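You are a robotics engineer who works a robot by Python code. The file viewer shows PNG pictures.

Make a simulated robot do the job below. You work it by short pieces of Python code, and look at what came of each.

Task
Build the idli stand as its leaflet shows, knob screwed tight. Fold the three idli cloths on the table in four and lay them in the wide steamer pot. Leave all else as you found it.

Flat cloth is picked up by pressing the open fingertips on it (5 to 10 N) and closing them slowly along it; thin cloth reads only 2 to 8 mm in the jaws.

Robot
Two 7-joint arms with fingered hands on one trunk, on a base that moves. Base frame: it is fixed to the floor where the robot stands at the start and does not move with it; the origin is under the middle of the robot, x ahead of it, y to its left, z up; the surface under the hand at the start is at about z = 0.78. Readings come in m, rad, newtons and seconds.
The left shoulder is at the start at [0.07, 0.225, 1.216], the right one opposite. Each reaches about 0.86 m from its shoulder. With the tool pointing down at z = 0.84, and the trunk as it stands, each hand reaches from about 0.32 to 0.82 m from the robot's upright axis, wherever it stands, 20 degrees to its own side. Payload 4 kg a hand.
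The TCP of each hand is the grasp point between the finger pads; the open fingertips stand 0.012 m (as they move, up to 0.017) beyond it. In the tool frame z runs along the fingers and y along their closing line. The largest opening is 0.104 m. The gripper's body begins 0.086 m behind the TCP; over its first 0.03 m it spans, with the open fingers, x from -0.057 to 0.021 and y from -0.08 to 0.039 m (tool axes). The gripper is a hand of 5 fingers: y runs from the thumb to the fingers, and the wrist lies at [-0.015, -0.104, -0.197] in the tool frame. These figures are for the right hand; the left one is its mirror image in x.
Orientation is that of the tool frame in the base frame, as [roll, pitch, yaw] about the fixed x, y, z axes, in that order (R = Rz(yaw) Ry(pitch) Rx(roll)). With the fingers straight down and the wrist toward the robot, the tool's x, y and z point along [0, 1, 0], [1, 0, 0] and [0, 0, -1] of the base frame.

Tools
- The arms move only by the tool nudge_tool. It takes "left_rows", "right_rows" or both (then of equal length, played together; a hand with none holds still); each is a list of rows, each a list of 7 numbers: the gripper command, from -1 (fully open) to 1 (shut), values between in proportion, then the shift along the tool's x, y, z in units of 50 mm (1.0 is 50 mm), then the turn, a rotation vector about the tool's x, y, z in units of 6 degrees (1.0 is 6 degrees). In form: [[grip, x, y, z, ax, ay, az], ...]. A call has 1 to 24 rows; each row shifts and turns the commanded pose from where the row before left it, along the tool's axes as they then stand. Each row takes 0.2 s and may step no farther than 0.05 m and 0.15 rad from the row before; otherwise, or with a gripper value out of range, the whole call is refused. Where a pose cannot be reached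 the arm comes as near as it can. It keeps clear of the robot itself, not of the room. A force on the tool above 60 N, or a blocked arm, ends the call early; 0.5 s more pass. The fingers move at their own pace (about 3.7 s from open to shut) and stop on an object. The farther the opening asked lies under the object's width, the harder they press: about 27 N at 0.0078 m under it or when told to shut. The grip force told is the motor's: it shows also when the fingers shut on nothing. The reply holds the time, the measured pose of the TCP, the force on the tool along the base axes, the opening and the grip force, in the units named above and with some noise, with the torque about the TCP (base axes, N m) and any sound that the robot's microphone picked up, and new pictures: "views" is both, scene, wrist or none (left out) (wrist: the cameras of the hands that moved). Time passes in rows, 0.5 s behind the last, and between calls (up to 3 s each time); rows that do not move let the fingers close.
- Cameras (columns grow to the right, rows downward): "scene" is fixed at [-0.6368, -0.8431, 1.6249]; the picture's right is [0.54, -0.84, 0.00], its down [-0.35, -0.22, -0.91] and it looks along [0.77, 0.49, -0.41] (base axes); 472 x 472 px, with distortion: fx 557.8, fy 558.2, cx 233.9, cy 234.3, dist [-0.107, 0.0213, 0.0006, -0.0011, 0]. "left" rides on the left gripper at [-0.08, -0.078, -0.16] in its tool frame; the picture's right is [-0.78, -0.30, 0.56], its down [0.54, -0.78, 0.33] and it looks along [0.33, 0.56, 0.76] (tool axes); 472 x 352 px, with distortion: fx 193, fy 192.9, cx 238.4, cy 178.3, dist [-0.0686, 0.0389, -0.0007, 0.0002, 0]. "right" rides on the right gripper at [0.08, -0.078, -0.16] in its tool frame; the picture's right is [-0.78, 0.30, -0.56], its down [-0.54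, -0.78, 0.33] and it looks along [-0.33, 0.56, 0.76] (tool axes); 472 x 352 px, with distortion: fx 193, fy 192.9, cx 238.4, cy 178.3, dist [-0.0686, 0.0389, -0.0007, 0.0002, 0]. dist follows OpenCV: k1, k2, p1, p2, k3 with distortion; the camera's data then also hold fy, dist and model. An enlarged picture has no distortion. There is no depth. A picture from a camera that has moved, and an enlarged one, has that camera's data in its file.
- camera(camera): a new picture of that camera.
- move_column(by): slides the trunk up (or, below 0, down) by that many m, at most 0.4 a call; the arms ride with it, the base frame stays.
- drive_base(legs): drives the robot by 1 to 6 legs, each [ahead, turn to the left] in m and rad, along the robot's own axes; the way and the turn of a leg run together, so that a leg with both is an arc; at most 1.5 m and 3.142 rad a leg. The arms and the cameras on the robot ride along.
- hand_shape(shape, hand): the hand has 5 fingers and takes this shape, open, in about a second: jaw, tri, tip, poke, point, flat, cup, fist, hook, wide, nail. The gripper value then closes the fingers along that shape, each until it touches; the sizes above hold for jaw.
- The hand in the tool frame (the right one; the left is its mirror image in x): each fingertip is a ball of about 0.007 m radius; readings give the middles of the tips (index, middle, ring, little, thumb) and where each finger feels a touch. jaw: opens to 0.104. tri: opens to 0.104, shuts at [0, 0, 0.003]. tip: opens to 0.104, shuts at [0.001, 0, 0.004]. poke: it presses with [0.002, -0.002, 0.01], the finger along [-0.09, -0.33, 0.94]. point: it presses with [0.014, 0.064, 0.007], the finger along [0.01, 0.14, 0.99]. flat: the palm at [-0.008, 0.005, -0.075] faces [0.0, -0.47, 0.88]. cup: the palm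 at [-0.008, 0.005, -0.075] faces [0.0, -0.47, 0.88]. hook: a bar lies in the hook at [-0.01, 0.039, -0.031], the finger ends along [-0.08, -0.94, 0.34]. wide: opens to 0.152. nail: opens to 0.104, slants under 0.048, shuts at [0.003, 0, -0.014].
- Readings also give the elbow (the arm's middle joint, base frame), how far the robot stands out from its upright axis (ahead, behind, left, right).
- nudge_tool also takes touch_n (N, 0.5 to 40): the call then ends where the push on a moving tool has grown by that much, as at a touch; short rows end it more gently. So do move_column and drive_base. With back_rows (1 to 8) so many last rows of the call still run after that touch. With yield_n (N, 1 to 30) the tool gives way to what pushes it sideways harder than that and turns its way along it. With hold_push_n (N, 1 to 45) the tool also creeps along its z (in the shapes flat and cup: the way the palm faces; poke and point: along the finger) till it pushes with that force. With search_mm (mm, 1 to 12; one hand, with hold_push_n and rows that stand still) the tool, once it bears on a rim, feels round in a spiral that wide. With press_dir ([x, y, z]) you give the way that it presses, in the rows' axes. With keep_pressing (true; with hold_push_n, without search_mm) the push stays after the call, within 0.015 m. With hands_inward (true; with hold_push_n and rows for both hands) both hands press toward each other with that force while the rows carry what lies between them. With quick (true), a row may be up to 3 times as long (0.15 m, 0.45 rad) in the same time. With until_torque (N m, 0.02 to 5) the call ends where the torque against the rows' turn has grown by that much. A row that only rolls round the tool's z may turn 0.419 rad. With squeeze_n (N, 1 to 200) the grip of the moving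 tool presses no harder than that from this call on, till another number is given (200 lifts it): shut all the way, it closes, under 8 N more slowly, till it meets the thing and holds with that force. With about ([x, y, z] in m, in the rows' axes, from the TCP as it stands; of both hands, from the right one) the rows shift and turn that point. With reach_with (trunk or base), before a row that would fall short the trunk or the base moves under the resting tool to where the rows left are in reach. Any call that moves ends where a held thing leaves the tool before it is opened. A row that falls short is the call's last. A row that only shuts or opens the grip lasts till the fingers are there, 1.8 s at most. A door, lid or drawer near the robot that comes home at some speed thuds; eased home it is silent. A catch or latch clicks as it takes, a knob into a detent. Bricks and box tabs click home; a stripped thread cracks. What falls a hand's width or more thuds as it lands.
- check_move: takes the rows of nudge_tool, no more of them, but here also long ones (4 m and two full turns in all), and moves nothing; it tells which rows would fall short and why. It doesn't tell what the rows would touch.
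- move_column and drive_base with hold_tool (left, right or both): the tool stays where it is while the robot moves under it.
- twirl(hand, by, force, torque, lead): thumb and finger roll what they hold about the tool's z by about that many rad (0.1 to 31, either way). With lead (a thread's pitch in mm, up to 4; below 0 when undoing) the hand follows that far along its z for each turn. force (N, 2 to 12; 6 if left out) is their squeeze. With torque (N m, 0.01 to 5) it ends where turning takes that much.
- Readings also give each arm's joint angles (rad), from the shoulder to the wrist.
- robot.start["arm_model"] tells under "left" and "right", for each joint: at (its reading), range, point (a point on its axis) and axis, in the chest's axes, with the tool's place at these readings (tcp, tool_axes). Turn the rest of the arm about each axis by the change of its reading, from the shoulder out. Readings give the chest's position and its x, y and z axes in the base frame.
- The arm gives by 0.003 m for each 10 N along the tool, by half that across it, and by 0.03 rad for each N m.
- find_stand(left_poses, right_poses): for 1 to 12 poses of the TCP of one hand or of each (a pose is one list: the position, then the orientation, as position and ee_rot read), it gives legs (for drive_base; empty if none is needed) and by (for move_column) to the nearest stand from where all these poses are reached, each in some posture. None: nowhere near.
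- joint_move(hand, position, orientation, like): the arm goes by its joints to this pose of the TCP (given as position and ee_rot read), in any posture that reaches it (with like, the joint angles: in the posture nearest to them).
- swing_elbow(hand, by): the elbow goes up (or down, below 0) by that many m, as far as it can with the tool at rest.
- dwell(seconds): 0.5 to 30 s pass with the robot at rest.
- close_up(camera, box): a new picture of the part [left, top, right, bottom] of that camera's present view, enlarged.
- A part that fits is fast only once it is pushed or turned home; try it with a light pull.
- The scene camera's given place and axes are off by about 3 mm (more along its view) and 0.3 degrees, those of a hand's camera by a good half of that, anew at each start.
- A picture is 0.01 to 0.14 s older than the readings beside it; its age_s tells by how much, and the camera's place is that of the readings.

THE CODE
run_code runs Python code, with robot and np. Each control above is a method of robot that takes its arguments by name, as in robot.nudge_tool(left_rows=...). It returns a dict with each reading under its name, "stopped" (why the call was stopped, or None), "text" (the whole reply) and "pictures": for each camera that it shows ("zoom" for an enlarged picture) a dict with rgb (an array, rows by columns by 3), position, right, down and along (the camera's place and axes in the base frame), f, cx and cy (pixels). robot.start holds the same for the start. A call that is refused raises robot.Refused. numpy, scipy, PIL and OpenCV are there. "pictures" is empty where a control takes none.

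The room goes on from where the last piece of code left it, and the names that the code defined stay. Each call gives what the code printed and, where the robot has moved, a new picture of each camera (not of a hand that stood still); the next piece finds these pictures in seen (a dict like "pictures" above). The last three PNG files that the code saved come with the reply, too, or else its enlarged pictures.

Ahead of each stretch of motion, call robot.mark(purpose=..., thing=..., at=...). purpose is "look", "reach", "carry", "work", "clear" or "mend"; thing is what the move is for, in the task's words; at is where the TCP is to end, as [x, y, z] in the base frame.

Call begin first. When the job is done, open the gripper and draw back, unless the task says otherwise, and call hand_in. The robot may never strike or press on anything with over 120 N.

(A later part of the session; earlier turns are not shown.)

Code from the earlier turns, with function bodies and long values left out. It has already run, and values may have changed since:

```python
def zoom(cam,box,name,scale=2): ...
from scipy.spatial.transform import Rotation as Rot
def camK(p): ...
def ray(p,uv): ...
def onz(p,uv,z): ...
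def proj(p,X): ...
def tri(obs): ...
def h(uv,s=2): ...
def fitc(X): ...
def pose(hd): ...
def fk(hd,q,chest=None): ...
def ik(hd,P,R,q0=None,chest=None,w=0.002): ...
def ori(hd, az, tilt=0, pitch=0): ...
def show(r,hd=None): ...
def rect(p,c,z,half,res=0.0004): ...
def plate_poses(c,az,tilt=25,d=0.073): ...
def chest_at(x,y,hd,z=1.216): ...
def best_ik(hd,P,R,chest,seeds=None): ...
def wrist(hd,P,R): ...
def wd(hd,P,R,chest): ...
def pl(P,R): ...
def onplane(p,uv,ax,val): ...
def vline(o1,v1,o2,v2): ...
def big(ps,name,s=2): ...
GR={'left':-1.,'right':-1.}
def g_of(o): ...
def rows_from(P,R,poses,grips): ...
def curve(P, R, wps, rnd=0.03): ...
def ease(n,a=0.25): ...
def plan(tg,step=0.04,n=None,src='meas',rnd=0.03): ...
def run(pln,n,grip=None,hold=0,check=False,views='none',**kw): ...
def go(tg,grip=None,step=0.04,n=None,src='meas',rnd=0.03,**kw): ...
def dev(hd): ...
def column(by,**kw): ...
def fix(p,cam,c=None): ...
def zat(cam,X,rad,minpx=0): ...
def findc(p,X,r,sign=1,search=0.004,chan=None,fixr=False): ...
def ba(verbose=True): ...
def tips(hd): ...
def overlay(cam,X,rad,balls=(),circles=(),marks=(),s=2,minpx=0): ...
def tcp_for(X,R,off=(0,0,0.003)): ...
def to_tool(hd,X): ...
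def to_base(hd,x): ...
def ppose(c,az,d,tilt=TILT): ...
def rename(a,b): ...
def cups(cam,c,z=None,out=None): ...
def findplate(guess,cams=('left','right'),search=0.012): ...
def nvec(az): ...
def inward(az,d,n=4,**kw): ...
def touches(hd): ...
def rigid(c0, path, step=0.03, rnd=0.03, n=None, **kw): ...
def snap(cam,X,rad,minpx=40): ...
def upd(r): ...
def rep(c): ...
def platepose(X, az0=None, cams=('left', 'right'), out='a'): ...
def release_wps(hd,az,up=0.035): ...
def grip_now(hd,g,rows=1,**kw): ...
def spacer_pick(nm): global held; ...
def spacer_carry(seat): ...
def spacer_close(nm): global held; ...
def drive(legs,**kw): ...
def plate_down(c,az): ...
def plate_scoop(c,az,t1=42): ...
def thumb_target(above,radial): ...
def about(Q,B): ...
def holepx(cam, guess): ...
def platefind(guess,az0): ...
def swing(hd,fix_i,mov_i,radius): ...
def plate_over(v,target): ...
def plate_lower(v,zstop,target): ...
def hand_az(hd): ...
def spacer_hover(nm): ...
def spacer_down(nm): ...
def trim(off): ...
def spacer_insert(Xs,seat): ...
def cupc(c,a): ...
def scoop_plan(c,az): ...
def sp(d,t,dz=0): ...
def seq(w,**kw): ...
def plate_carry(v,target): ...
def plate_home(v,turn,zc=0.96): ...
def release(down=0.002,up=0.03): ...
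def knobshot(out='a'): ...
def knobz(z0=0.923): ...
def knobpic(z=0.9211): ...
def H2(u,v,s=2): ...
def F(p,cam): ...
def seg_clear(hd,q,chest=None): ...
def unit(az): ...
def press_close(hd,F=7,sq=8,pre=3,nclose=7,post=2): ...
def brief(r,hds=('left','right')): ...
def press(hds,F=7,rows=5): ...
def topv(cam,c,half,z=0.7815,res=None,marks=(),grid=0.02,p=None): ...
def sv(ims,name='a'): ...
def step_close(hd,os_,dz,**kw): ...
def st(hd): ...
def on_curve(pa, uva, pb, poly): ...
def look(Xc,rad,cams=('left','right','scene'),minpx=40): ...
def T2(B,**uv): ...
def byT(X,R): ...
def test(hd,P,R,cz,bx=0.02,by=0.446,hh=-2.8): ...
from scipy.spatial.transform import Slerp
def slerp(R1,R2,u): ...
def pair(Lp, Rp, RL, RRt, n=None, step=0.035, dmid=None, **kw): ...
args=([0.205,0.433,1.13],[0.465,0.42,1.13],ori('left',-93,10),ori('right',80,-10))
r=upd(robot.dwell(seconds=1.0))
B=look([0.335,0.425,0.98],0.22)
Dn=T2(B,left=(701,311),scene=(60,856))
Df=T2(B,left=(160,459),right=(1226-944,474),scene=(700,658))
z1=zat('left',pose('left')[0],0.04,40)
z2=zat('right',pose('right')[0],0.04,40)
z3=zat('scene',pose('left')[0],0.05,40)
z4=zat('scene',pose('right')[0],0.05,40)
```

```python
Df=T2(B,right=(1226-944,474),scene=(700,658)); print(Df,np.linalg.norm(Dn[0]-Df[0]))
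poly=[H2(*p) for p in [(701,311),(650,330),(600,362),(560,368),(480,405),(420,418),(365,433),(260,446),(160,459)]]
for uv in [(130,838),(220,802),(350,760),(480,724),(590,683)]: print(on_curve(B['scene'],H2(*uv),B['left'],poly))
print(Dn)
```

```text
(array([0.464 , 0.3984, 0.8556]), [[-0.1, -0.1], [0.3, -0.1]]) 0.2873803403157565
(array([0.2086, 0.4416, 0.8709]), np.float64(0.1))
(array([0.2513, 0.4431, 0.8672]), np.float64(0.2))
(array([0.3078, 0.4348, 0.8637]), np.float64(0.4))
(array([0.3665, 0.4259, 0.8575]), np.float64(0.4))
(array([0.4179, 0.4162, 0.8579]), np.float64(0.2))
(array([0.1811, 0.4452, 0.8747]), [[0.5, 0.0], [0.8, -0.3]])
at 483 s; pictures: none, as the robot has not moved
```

```python
U=unit(-2.9); V=unit(87.1); Z=np.array([0,0,1.]); ZT=0.7803
def edge_x(y): return 0.2251+(y-0.3664)*0.0540
L0=np.array([0.1995,0.39,ZT]); R0b=L0+0.262*U
RL=ori('left',-93,10); RRt=ori('right',82,-10)
def wp(base,s,h,R): return (tcp_for(base+s*V+h*Z,R),R)
Lh=0.270
path=[(-0.012,Lh+0.03),(0.0,Lh),(0.04,Lh-0.022),(0.16,Lh-0.142)]
tg={'left':[wp(L0,s,h-0.019,RL) for s,h in path],'right':[wp(R0b,s,h,RRt) for s,h in path]}
robot.mark(purpose='work',thing='yellow idli cloth',at=list(map(float,tg['right'][-1][0])))
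go(tg,step=0.02,rnd=0.015,check=True)
r=go(tg,step=0.02,rnd=0.015); brief(r)
B=look([0.335,0.46,0.82],0.2)
```

```text
every row is in reach
left fingertips at the last pose, as now bent (base frame): [[0.196, 0.548, 0.891], [0.214, 0.547, 0.887], [0.243, 0.552, 0.953], [0.256, 0.553, 0.955], [0.207, 0.555, 0.89]]
right fingertips at the last pose, as now bent (base frame): [[0.46, 0.54, 0.906], [0.478, 0.536, 0.908], [0.481, 0.53, 0.981], [0.492, 0.528, 0.987], [0.468, 0.531, 0.909]]
left [0.2076 0.5502 0.8926] F [0.3, -2.3, 0.6] open 0.0 ff 10.1 el [0.141, 0.902, 1.223] None
right [0.4685 0.5373 0.9113] F [-3.8, -0.9, -0.5] open 0.0 ff 10.3 el [0.204, 0.2469, 1.194] None
t 487.9 stop None clear 0.252 {}
{'left': True, 'right': True, 'scene': True}
at 488 s; pictures: scene, right, left, a.png, b.png
```

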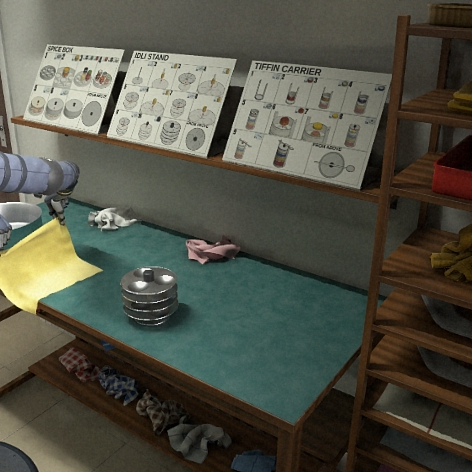

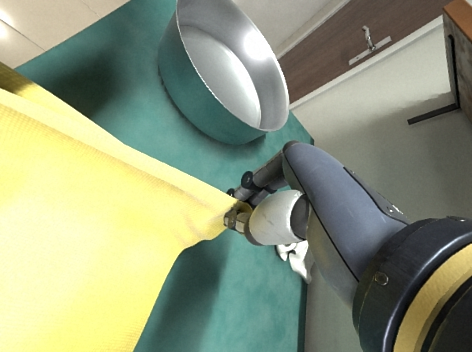

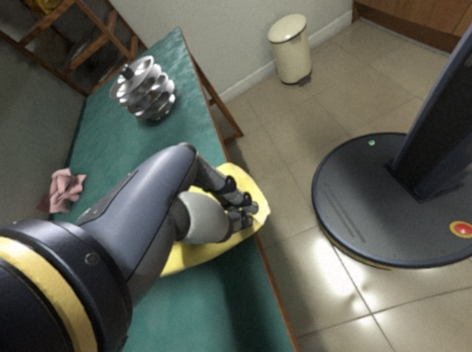

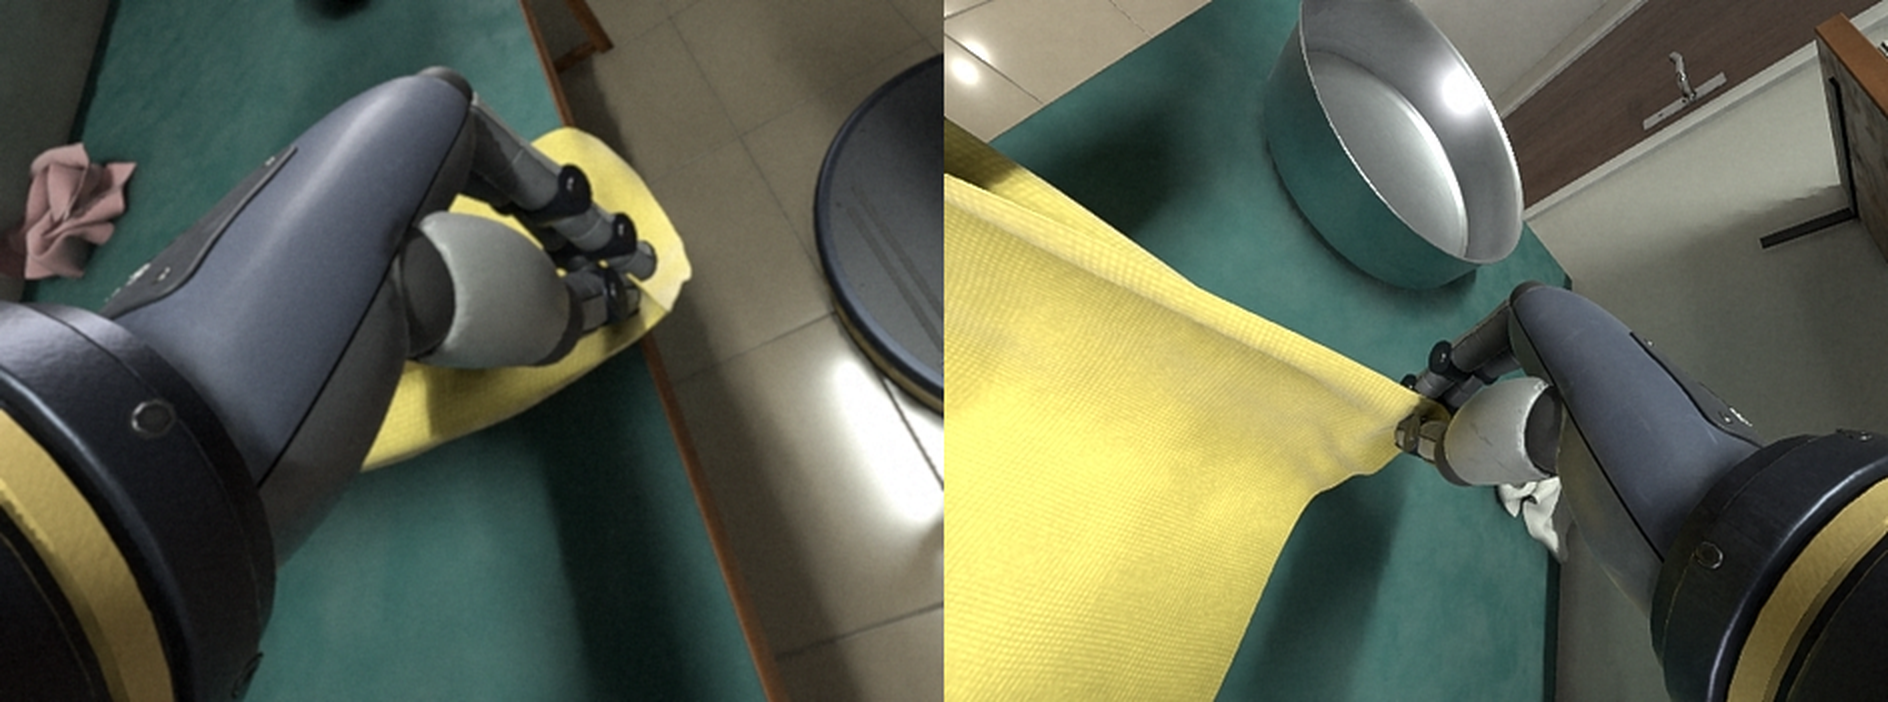

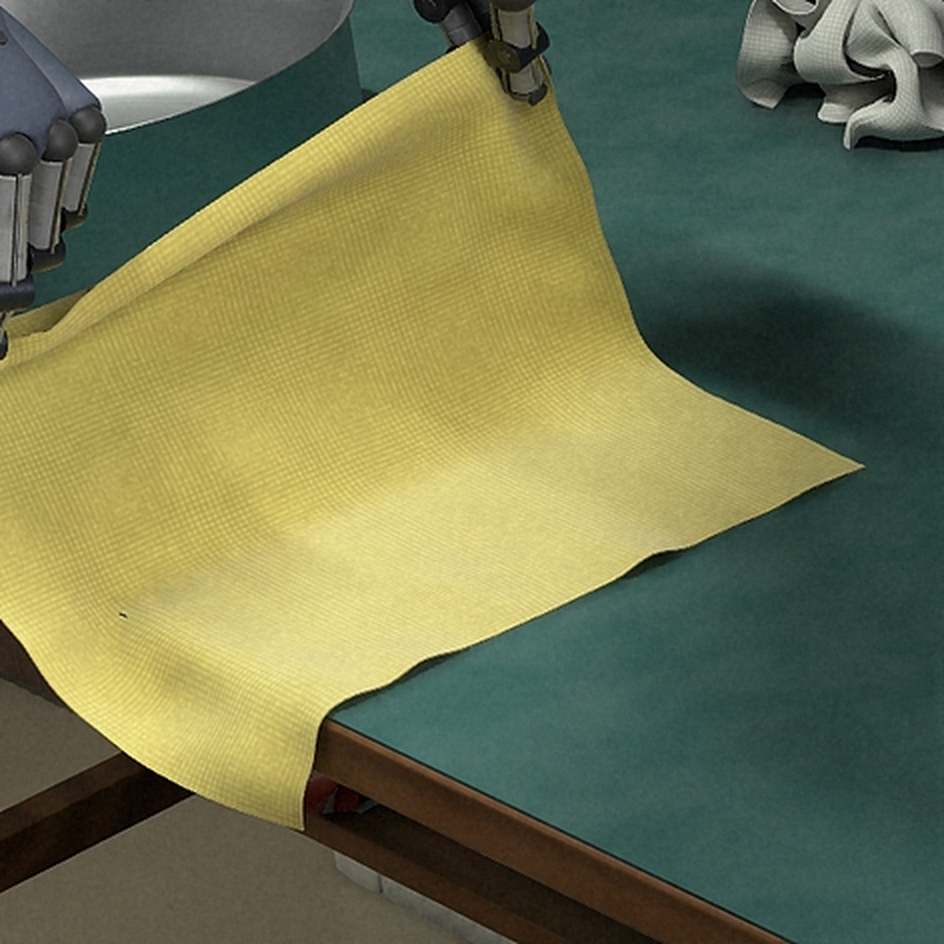

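```python
s=B['scene']
for uv in [(865,466),(690,549),(590,591),(480,641),(345,700),(660,362)]: print(uv,onz(s,H2(*uv),0.7815).round(4))
for uv in [(330,718),(500,795),(820,940)]: print('table',uv,onz(s,H2(*uv),0.7803).round(4))
for z in (0.74,0.75,0.76): print(onz(s,H2(304,830),z).round(4))
z1=zat('left',[0.21,0.39,0.76],0.05,40); z2=zat('scene',[0.21,0.39,0.76],0.06,40); big([z1,z2],'a',2)
```

```text
(865, 466) [0.4696 0.3612 0.7815]
(690, 549) [0.3844 0.3693 0.7815]
(590, 591) [0.3412 0.3767 0.7815]
(480, 641) [0.2935 0.3825 0.7815]
(345, 700) [0.2385 0.3906 0.7815]
(660, 362) [0.4901 0.4985 0.7815]
table (330, 718) [0.2285 0.3869 0.7803]
table (500, 795) [0.2262 0.2956 0.7803]
table (820, 940) [0.222  0.1373 0.7803]
[0.2131 0.3909 0.74  ]
[0.2035 0.377  0.75  ]
[0.194  0.3631 0.76  ]
at 488 s; pictures: a.png
```

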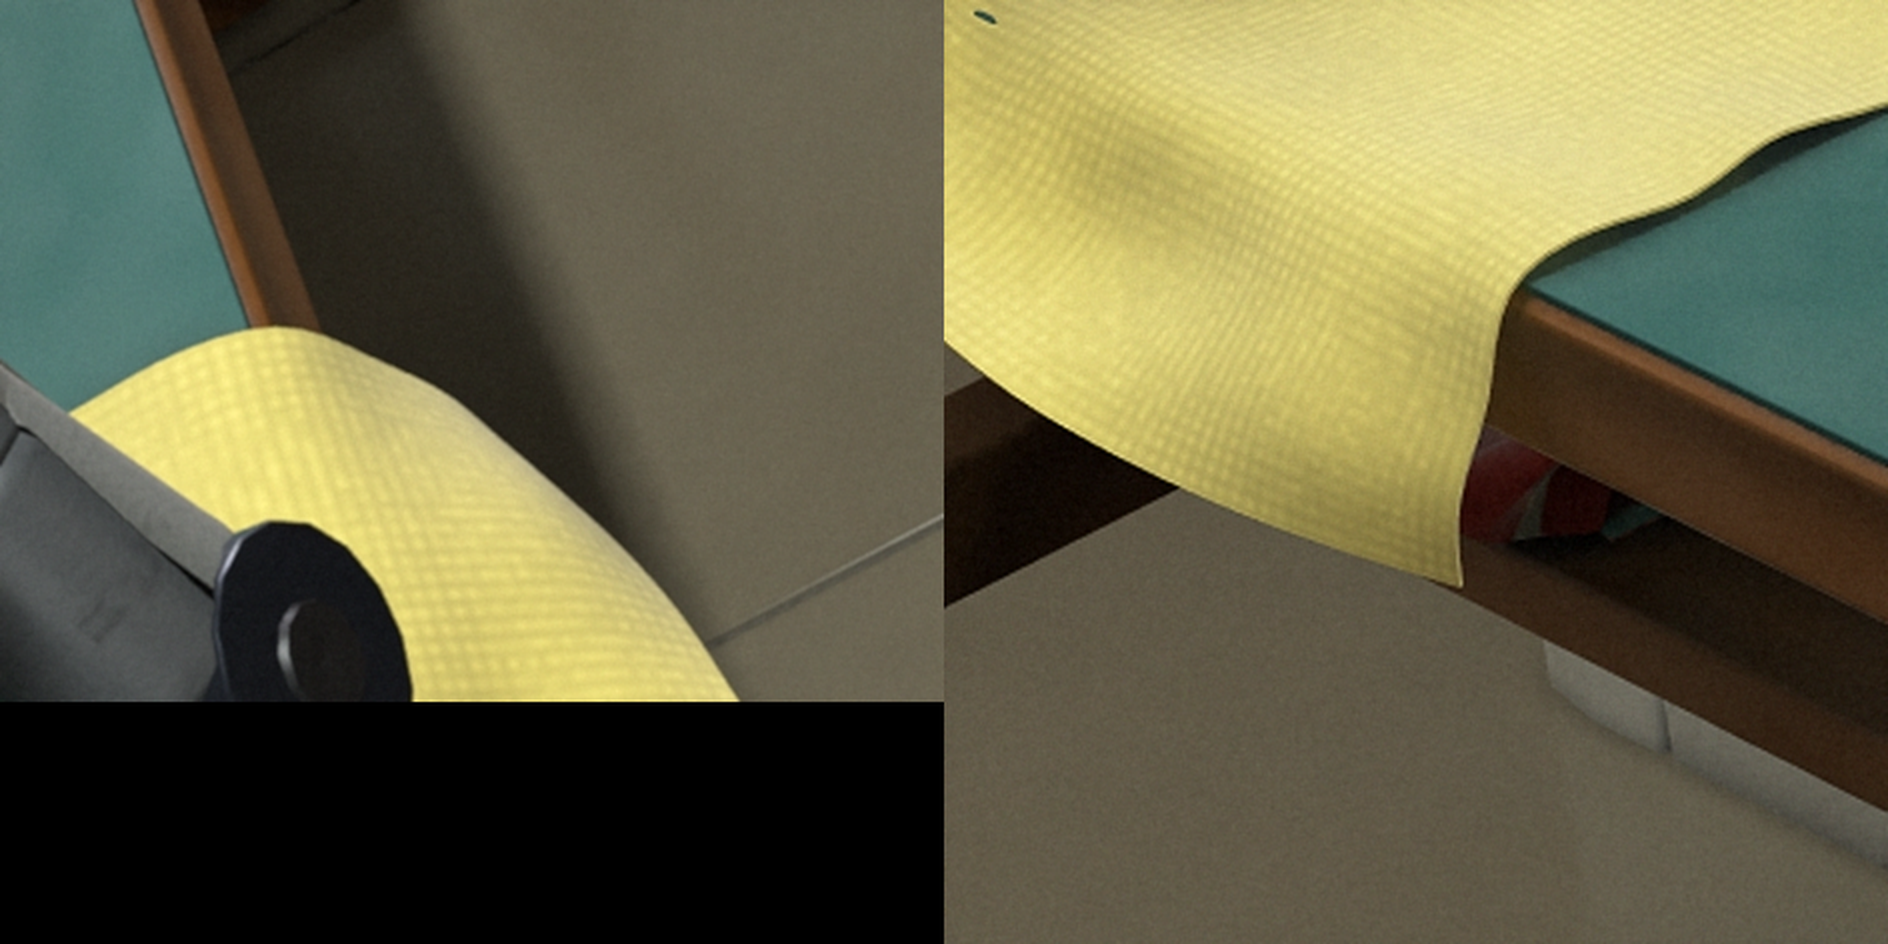

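```python
robot.mark(purpose='mend',thing='yellow idli cloth',at=list(map(float,tg['right'][-1][0]+0.024*U)))
up=[(0.05,Lh-0.03,0.0),(0.0,Lh+0.045,0.008),(-0.012,Lh+0.05,0.024),(0.0,Lh,0.024),(0.04,Lh-0.022,0.024),(0.16,Lh-0.142,0.024)]
tg={'left':[wp(L0+dx*U,s,h-0.019,RL) for s,h,dx in up[:3]],'right':[wp(R0b+dx*U,s,h,RRt) for s,h,dx in up[:3]]}
r=go(tg,step=0.03,rnd=0.015,hold=2)
tg={'left':[wp(L0+dx*U,s,h-0.019,RL) for s,h,dx in up[3:]],'right':[wp(R0b+dx*U,s,h,RRt) for s,h,dx in up[3:]]}
r=go(tg,step=0.02,rnd=0.015); brief(r)
B=look([0.345,0.45,0.81],0.2,cams=('scene',))
```

```text
left [0.2317 0.5494 0.893 ] F [0.8, -3.9, -0.3] open 0.0 ff 10.2 el [0.148, 0.894, 1.219] None
right [0.493  0.535  0.9103] F [-2.5, -2.4, -0.6] open 0.0 ff 10.1 el [0.199, 0.288, 1.196] None
t 495.9 stop None clear 0.269 {}
{'scene': True}
at 496 s; pictures: scene, right, left, b.png
```

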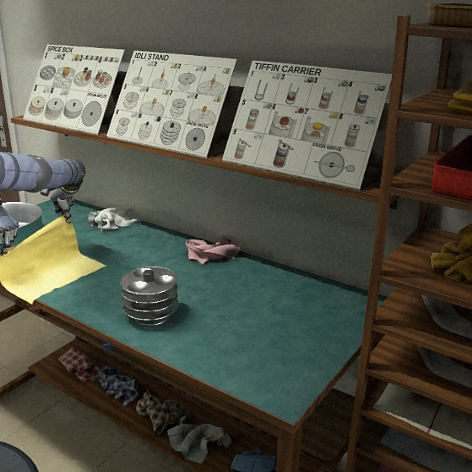

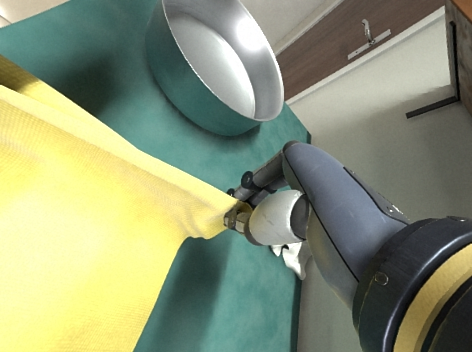

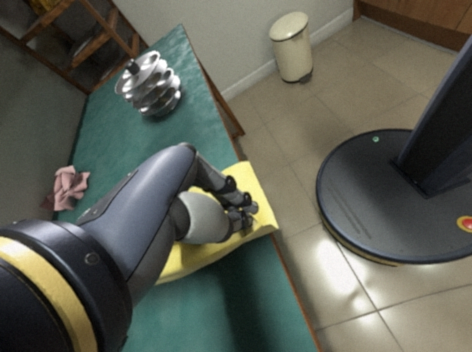

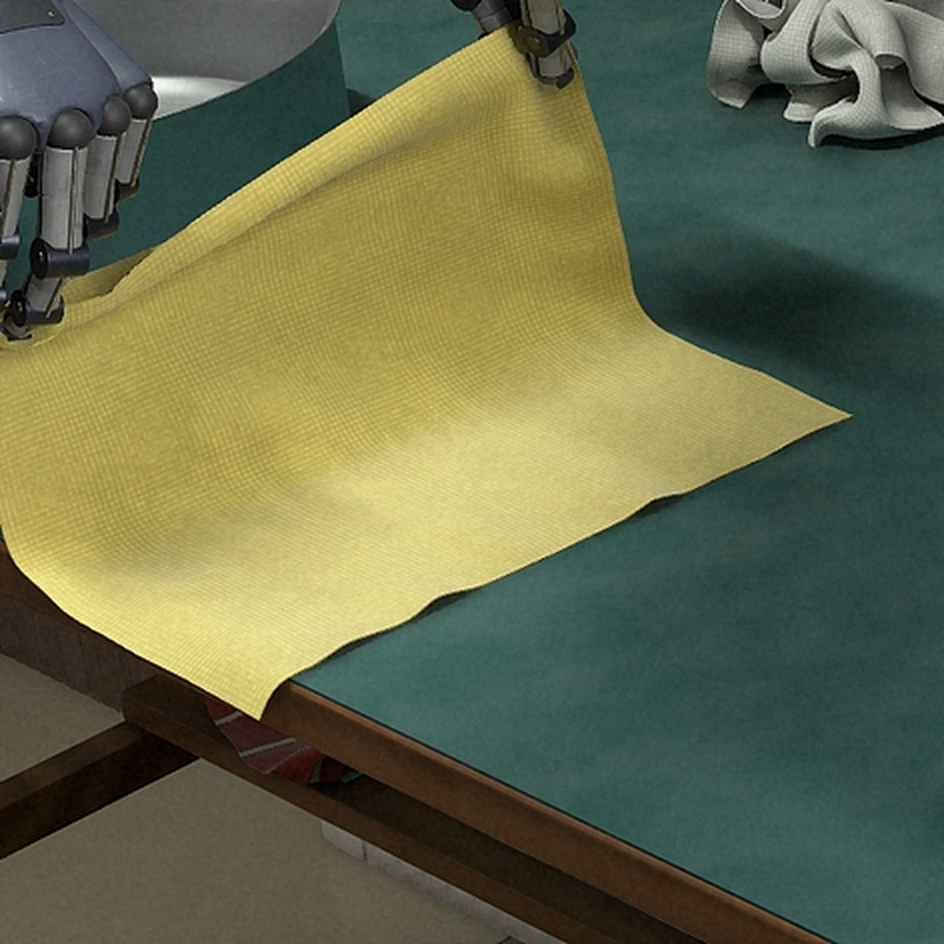

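```python
s=B['scene']
for uv in [(853,415),(690,491),(560,552),(470,591),(300,671),(665,330),(750,366)]: print(uv,onz(s,H2(*uv),0.7815).round(4))
B['left']=fix(zat('left',[0.215,0.40,0.775],0.05,40),'left'); big([B['left']],'a',2)
for z in (0.765,0.77,0.775): print(onz(s,H2(260,720),z).round(4))
```

```text
(853, 415) [0.498  0.3755 0.7815]
(690, 491) [0.4136 0.3838 0.7815]
(560, 552) [0.3501 0.3898 0.7815]
(470, 591) [0.3097 0.3957 0.7815]
(300, 671) [0.2339 0.4026 0.7815]
(665, 330) [0.512  0.5019 0.7815]
(750, 366) [0.5072 0.4452 0.7815]
[0.219  0.4107 0.765 ]
[0.2141 0.4034 0.77  ]
[0.2091 0.3961 0.775 ]
at 496 s; pictures: a.png
```

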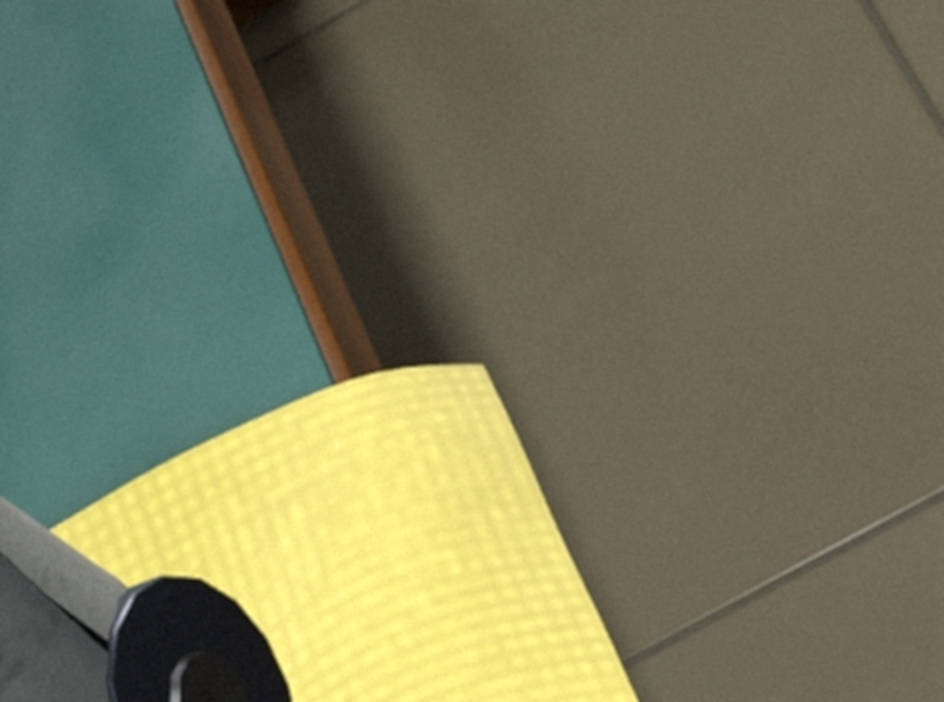

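```python
def W(X,R): return (tcp_for(X,R),R)
RLe=ori('left',-95,-25,-15); RRe=ori('right',84,0,28)
tg={'left':[W([0.228,0.503,0.866],slerp(RL,RLe,0.45)),W([0.226,0.47,0.828],slerp(RL,RLe,0.8)),W([0.2245,0.452,0.801],RLe)],
    'right':[W([0.489,0.475,0.882],slerp(RRt,RRe,0.45)),W([0.485,0.43,0.835],slerp(RRt,RRe,0.8)),W([0.483,0.407,0.801],RRe)]}
go(tg,step=0.02,check=True)
robot.mark(purpose='work',thing='yellow idli cloth',at=[0.483,0.407,0.80])
r=go(tg,step=0.02,rnd=0.02); brief(r)
B=look([0.355,0.46,0.79],0.18)
```

```text
right hand would fall short: row 8, 9, 10, 11, 12, 13, 14 (row 8: the arm is stretched; short by 0.014 m and 0.035 rad; the last pose is in reach with the trunk moved by -0.15 m; with reach_with the robot looks for a place from which the rows are in reach)
left fingertips at the last pose, as now bent (base frame): [[0.215, 0.452, 0.796], [0.231, 0.449, 0.803], [0.216, 0.437, 0.873], [0.225, 0.436, 0.882], [0.225, 0.457, 0.803]]
right fingertips at the last pose, as now bent (base frame): [[0.473, 0.411, 0.802], [0.492, 0.408, 0.8], [0.504, 0.368, 0.86], [0.515, 0.364, 0.863], [0.482, 0.402, 0.798]]
left [0.2256 0.489  0.8539] F [-0.2, -1.3, -1.4] open 0.0 ff 10.0 el [0.176, 0.845, 1.194] None
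right [0.4869 0.4626 0.8734] F [-1.4, -1.6, 0.6] open 0.0 ff 10.0 el [0.192, 0.274, 1.173] None
t 498.5 stop None clear 0.174 {'right hand out of reach, approached as far as the arm can': 'row 8 (row 8: the arm is stretched; short by 0.013 m and 0.035 rad)'}
{'left': True, 'right': True, 'scene': True}
at 499 s; pictures: scene, right, left, a.png, b.png
```

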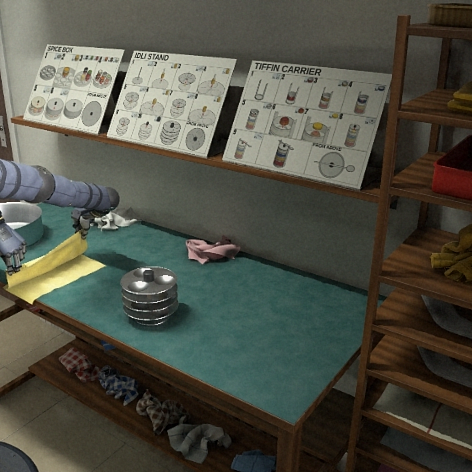

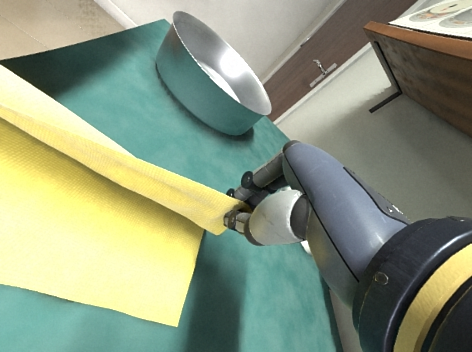

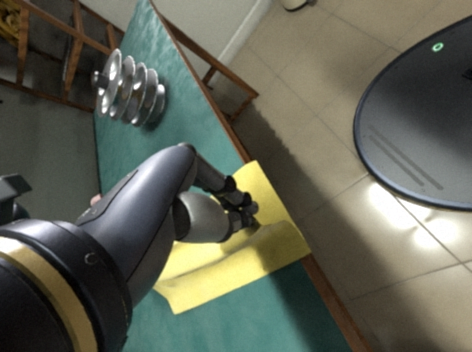

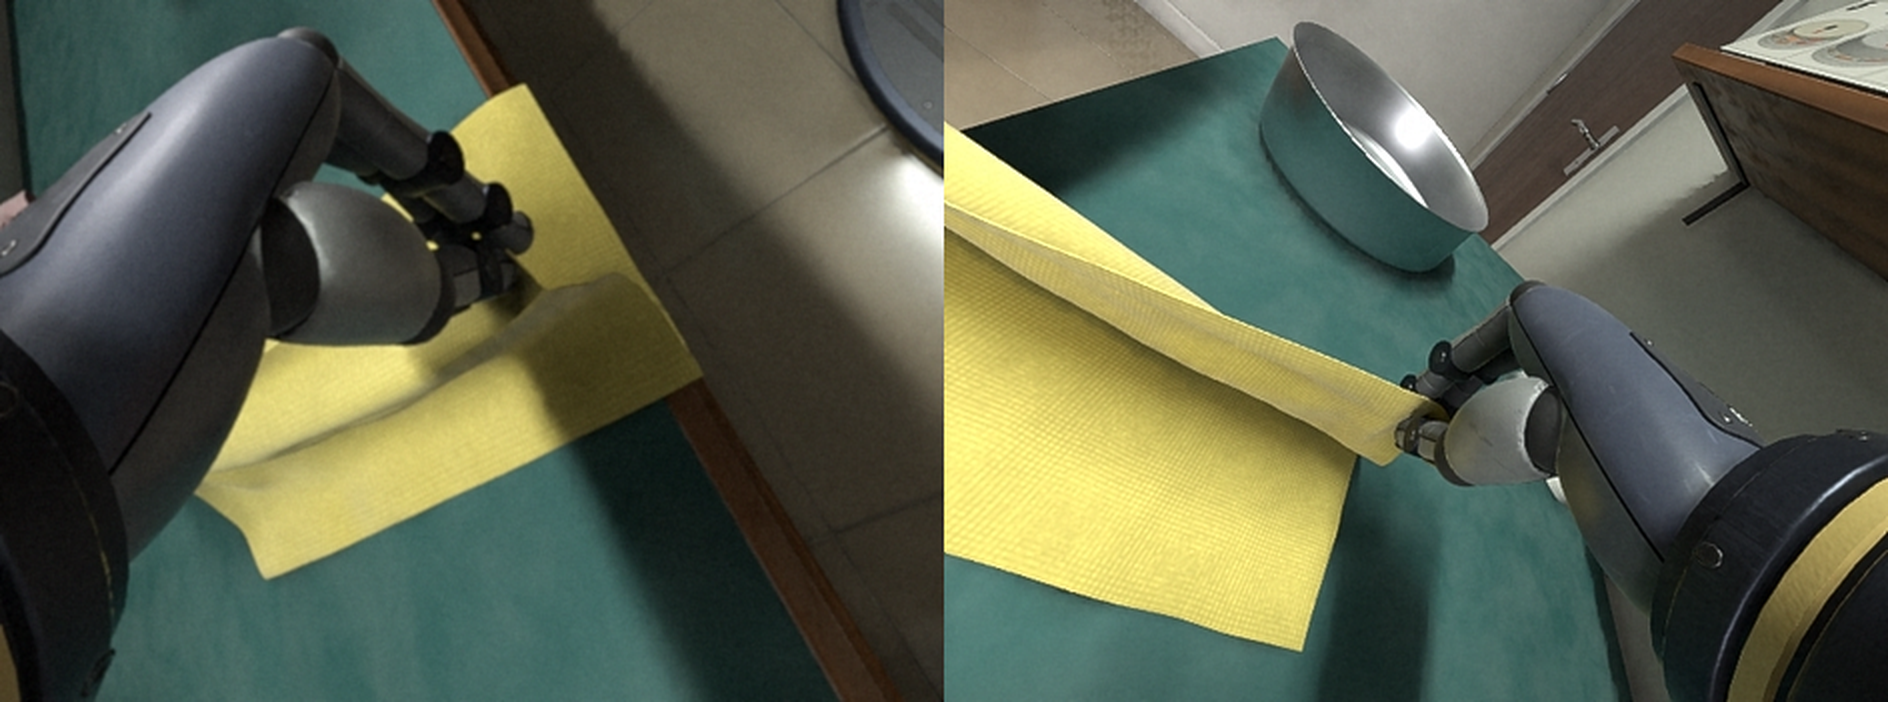

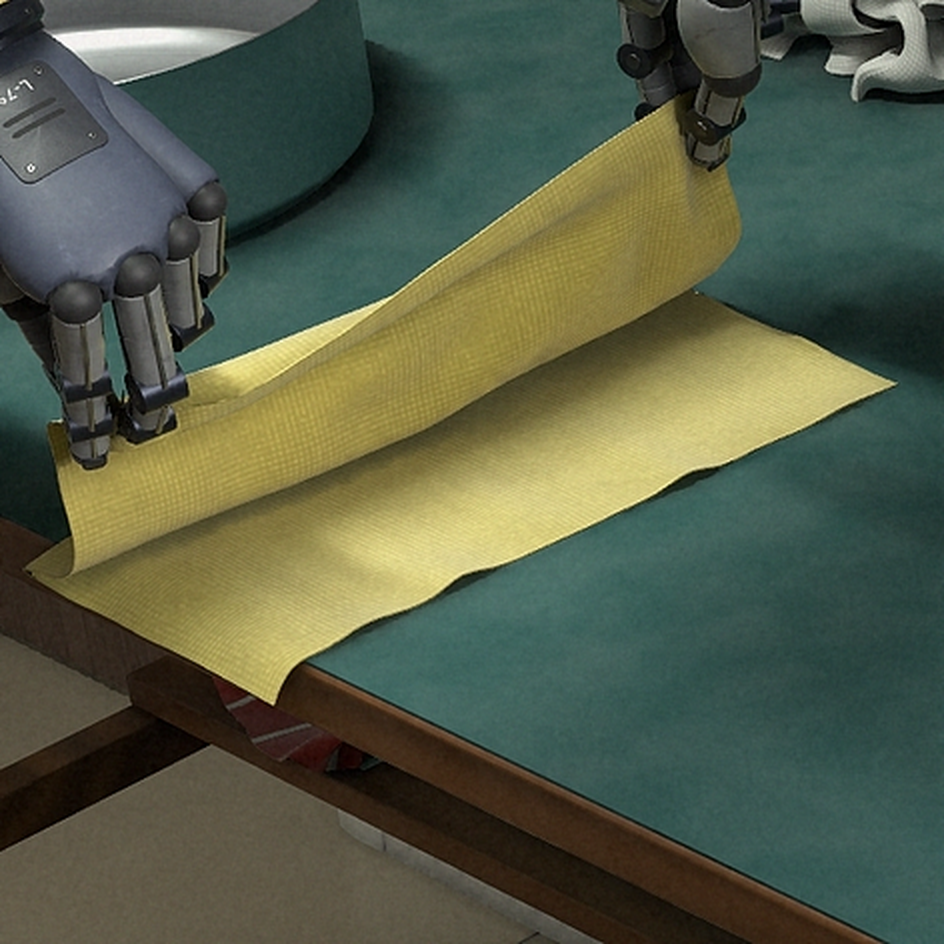

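```python
def reach_ok(tg,**kw):
    pln,n=plan(tg,kw.get('step',0.04),kw.get('n'),'meas',kw.get('rnd',0.03))
    rows={hd+'_rows':rows_from(P,R,ps,[GR[hd]]*n) for hd,(P,R,ps) in pln.items()}
    if n>24:
        pln,n=plan(tg,None,24,'meas',kw.get('rnd',0.03)); rows={hd+'_rows':rows_from(P,R,ps,[GR[hd]]*n) for hd,(P,R,ps) in pln.items()}
    t=robot.check_move(**rows)['text']; ok=t.startswith('every row is in reach')
    if not ok: print(t)
    return ok
def gok(tg,**kw):
    if not reach_ok(tg,**kw): raise RuntimeError('out of reach')
    return go(tg,**kw)
RRe=ori('right',66,-18,20); Rn=pose('right')[1]
tg={'left':[W([0.226,0.468,0.826],slerp(pose('left')[1],RLe,0.6)),W([0.2245,0.450,0.801],RLe)],
    'right':[W([0.485,0.43,0.835],slerp(Rn,RRe,0.7)),W([0.483,0.405,0.801],RRe)]}
r=gok(tg,step=0.02,rnd=0.02); brief(r)
B=look([0.355,0.46,0.79],0.18)
```

```text
left [0.2239 0.4491 0.8033] F [-2.0, 1.8, -0.5] open 0.0 ff 9.6 el [0.167, 0.794, 1.13] None
right [0.482  0.4046 0.8037] F [-0.1, -0.9, -0.6] open 0.0 ff 10.1 el [0.121, 0.15, 1.082] None
t 500.9 stop None clear 0.075 {}
{'left': True, 'right': True, 'scene': True}
at 501 s; pictures: scene, right, left, a.png, b.png
```

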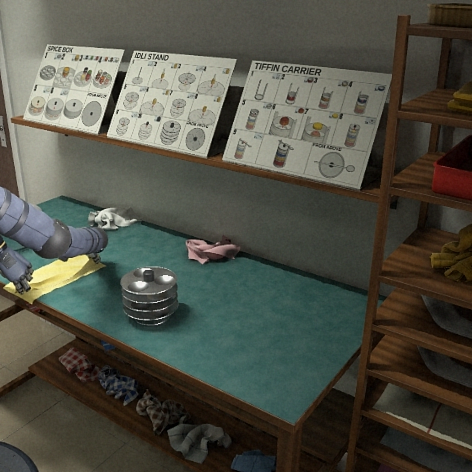

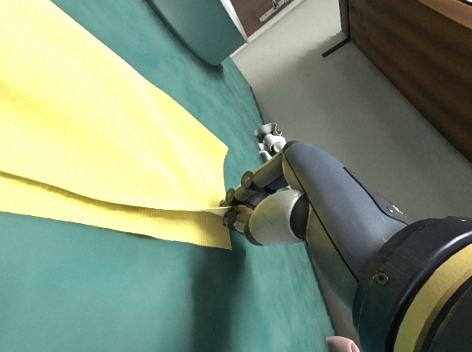

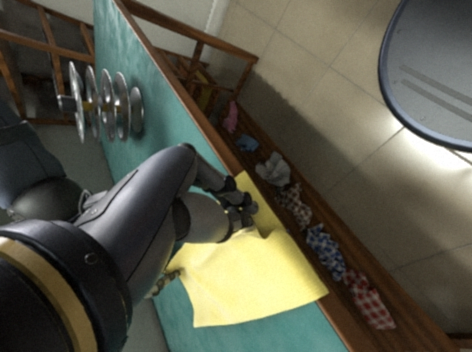

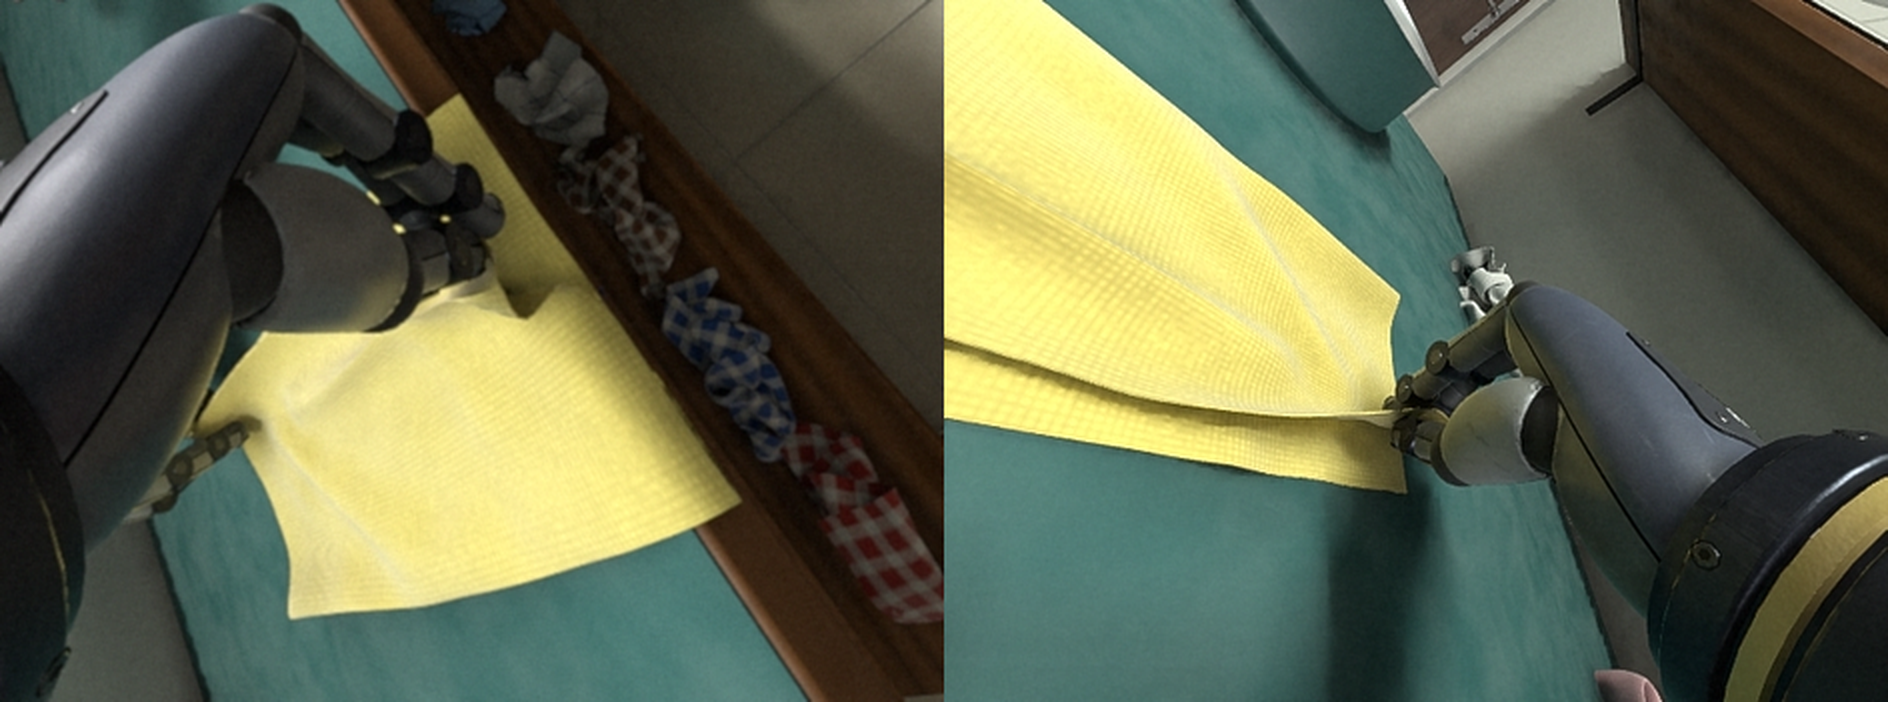

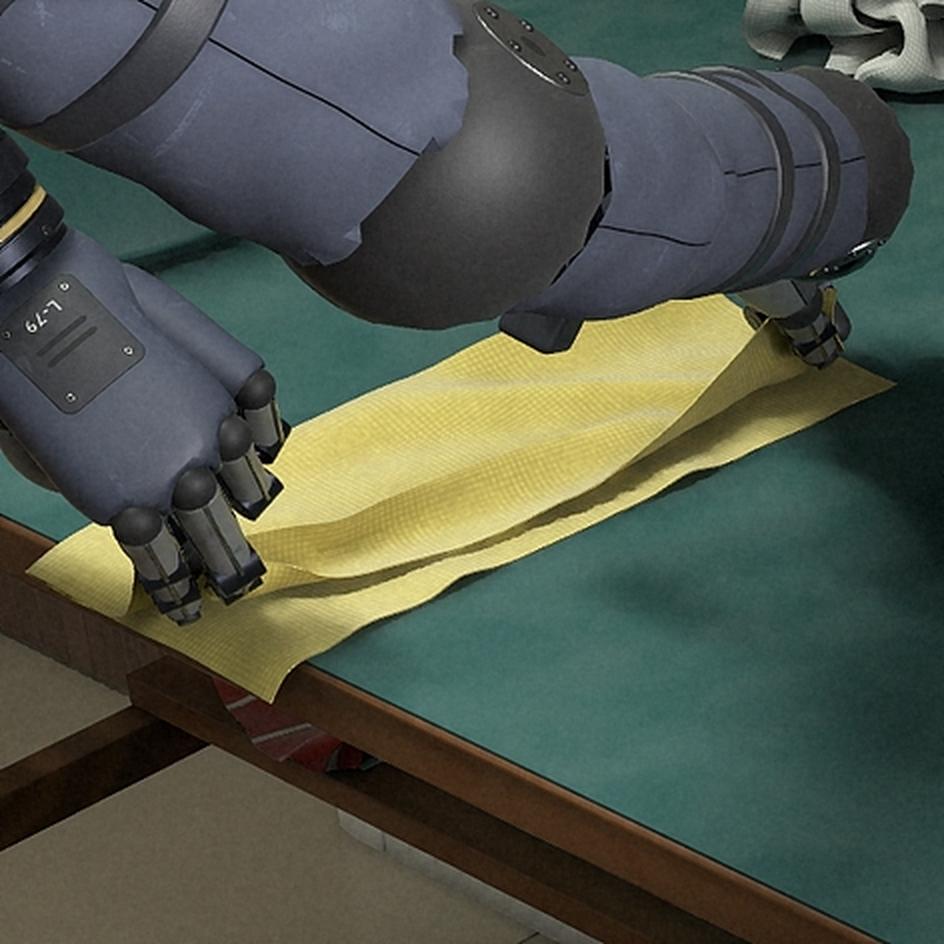

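```python
print('fold near',T2(B,left=(741,503),scene=(25,572)))
print('fold far',T2(B,left=(289,618),right=(1399-944,295)))
print('bottom far',T2(B,right=(1406-944,493),scene=(897,383)))
print('bottom near',T2(B,left=(461,93),scene=(274,702)))
for uv in [(400,607),(500,585),(600,555),(700,520)]: print(onz(B['left'],H2(*uv),0.783).round(4))
```

```text
fold near (array([0.2207, 0.5498, 0.7753]), [[0.1, -0.1], [0.1, -0.1]])
fold far (array([0.5106, 0.5061, 0.7973]), [[0.4, -0.4], [0.3, -0.2]])
bottom far (array([0.4987, 0.3768, 0.7805]), [[0.3, -0.1], [-0.1, 0.5]])
bottom near (array([0.2135, 0.4031, 0.7703]), [[-1.1, 0.7], [-0.8, 1.2]])
[0.4142 0.5301 0.783 ]
[0.3313 0.5399 0.783 ]
[0.2727 0.5448 0.783 ]
[0.2292 0.5474 0.783 ]
at 501 s; pictures: none, as the robot has not moved
```

```python
r=go({'left':[W([0.221,0.421,0.799],RLe)],'right':[W([0.485,0.411,0.798],RRe)]},step=0.012)
robot.mark(purpose='clear',thing='yellow idli cloth',at=[0.47,0.36,0.87])
r=go({'left':[W([0.221,0.418,0.800],RLe)],'right':[W([0.485,0.407,0.799],RRe)]},n=4,grip={'left':g_of(0.03),'right':g_of(0.03)},hold=2)
tg={'left':[W([0.216,0.395,0.815],RLe),W([0.20,0.43,0.875],ori('left',-70,-5,10))],'right':[W([0.487,0.375,0.81],RRe),W([0.46,0.35,0.875],ori('right',45,0,15))]}
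r=gok(tg,step=0.02,rnd=0.015); brief(r)
B=look([0.355,0.46,0.79],0.18)
```

```text
left [0.1999 0.4312 0.8776] F [-1.7, -1.2, -1.1] open 0.0304 ff 0.0 el [0.105, 0.861, 1.115] None
right [0.4596 0.3497 0.8786] F [-0.7, -2.2, 0.5] open 0.0304 ff 0.0 el [0.164, 0.061, 1.209] None
t 507.5 stop None clear 0.103 {}
{'left': True, 'right': True, 'scene': True}
at 508 s; pictures: scene, right, left, a.png, b.png
```

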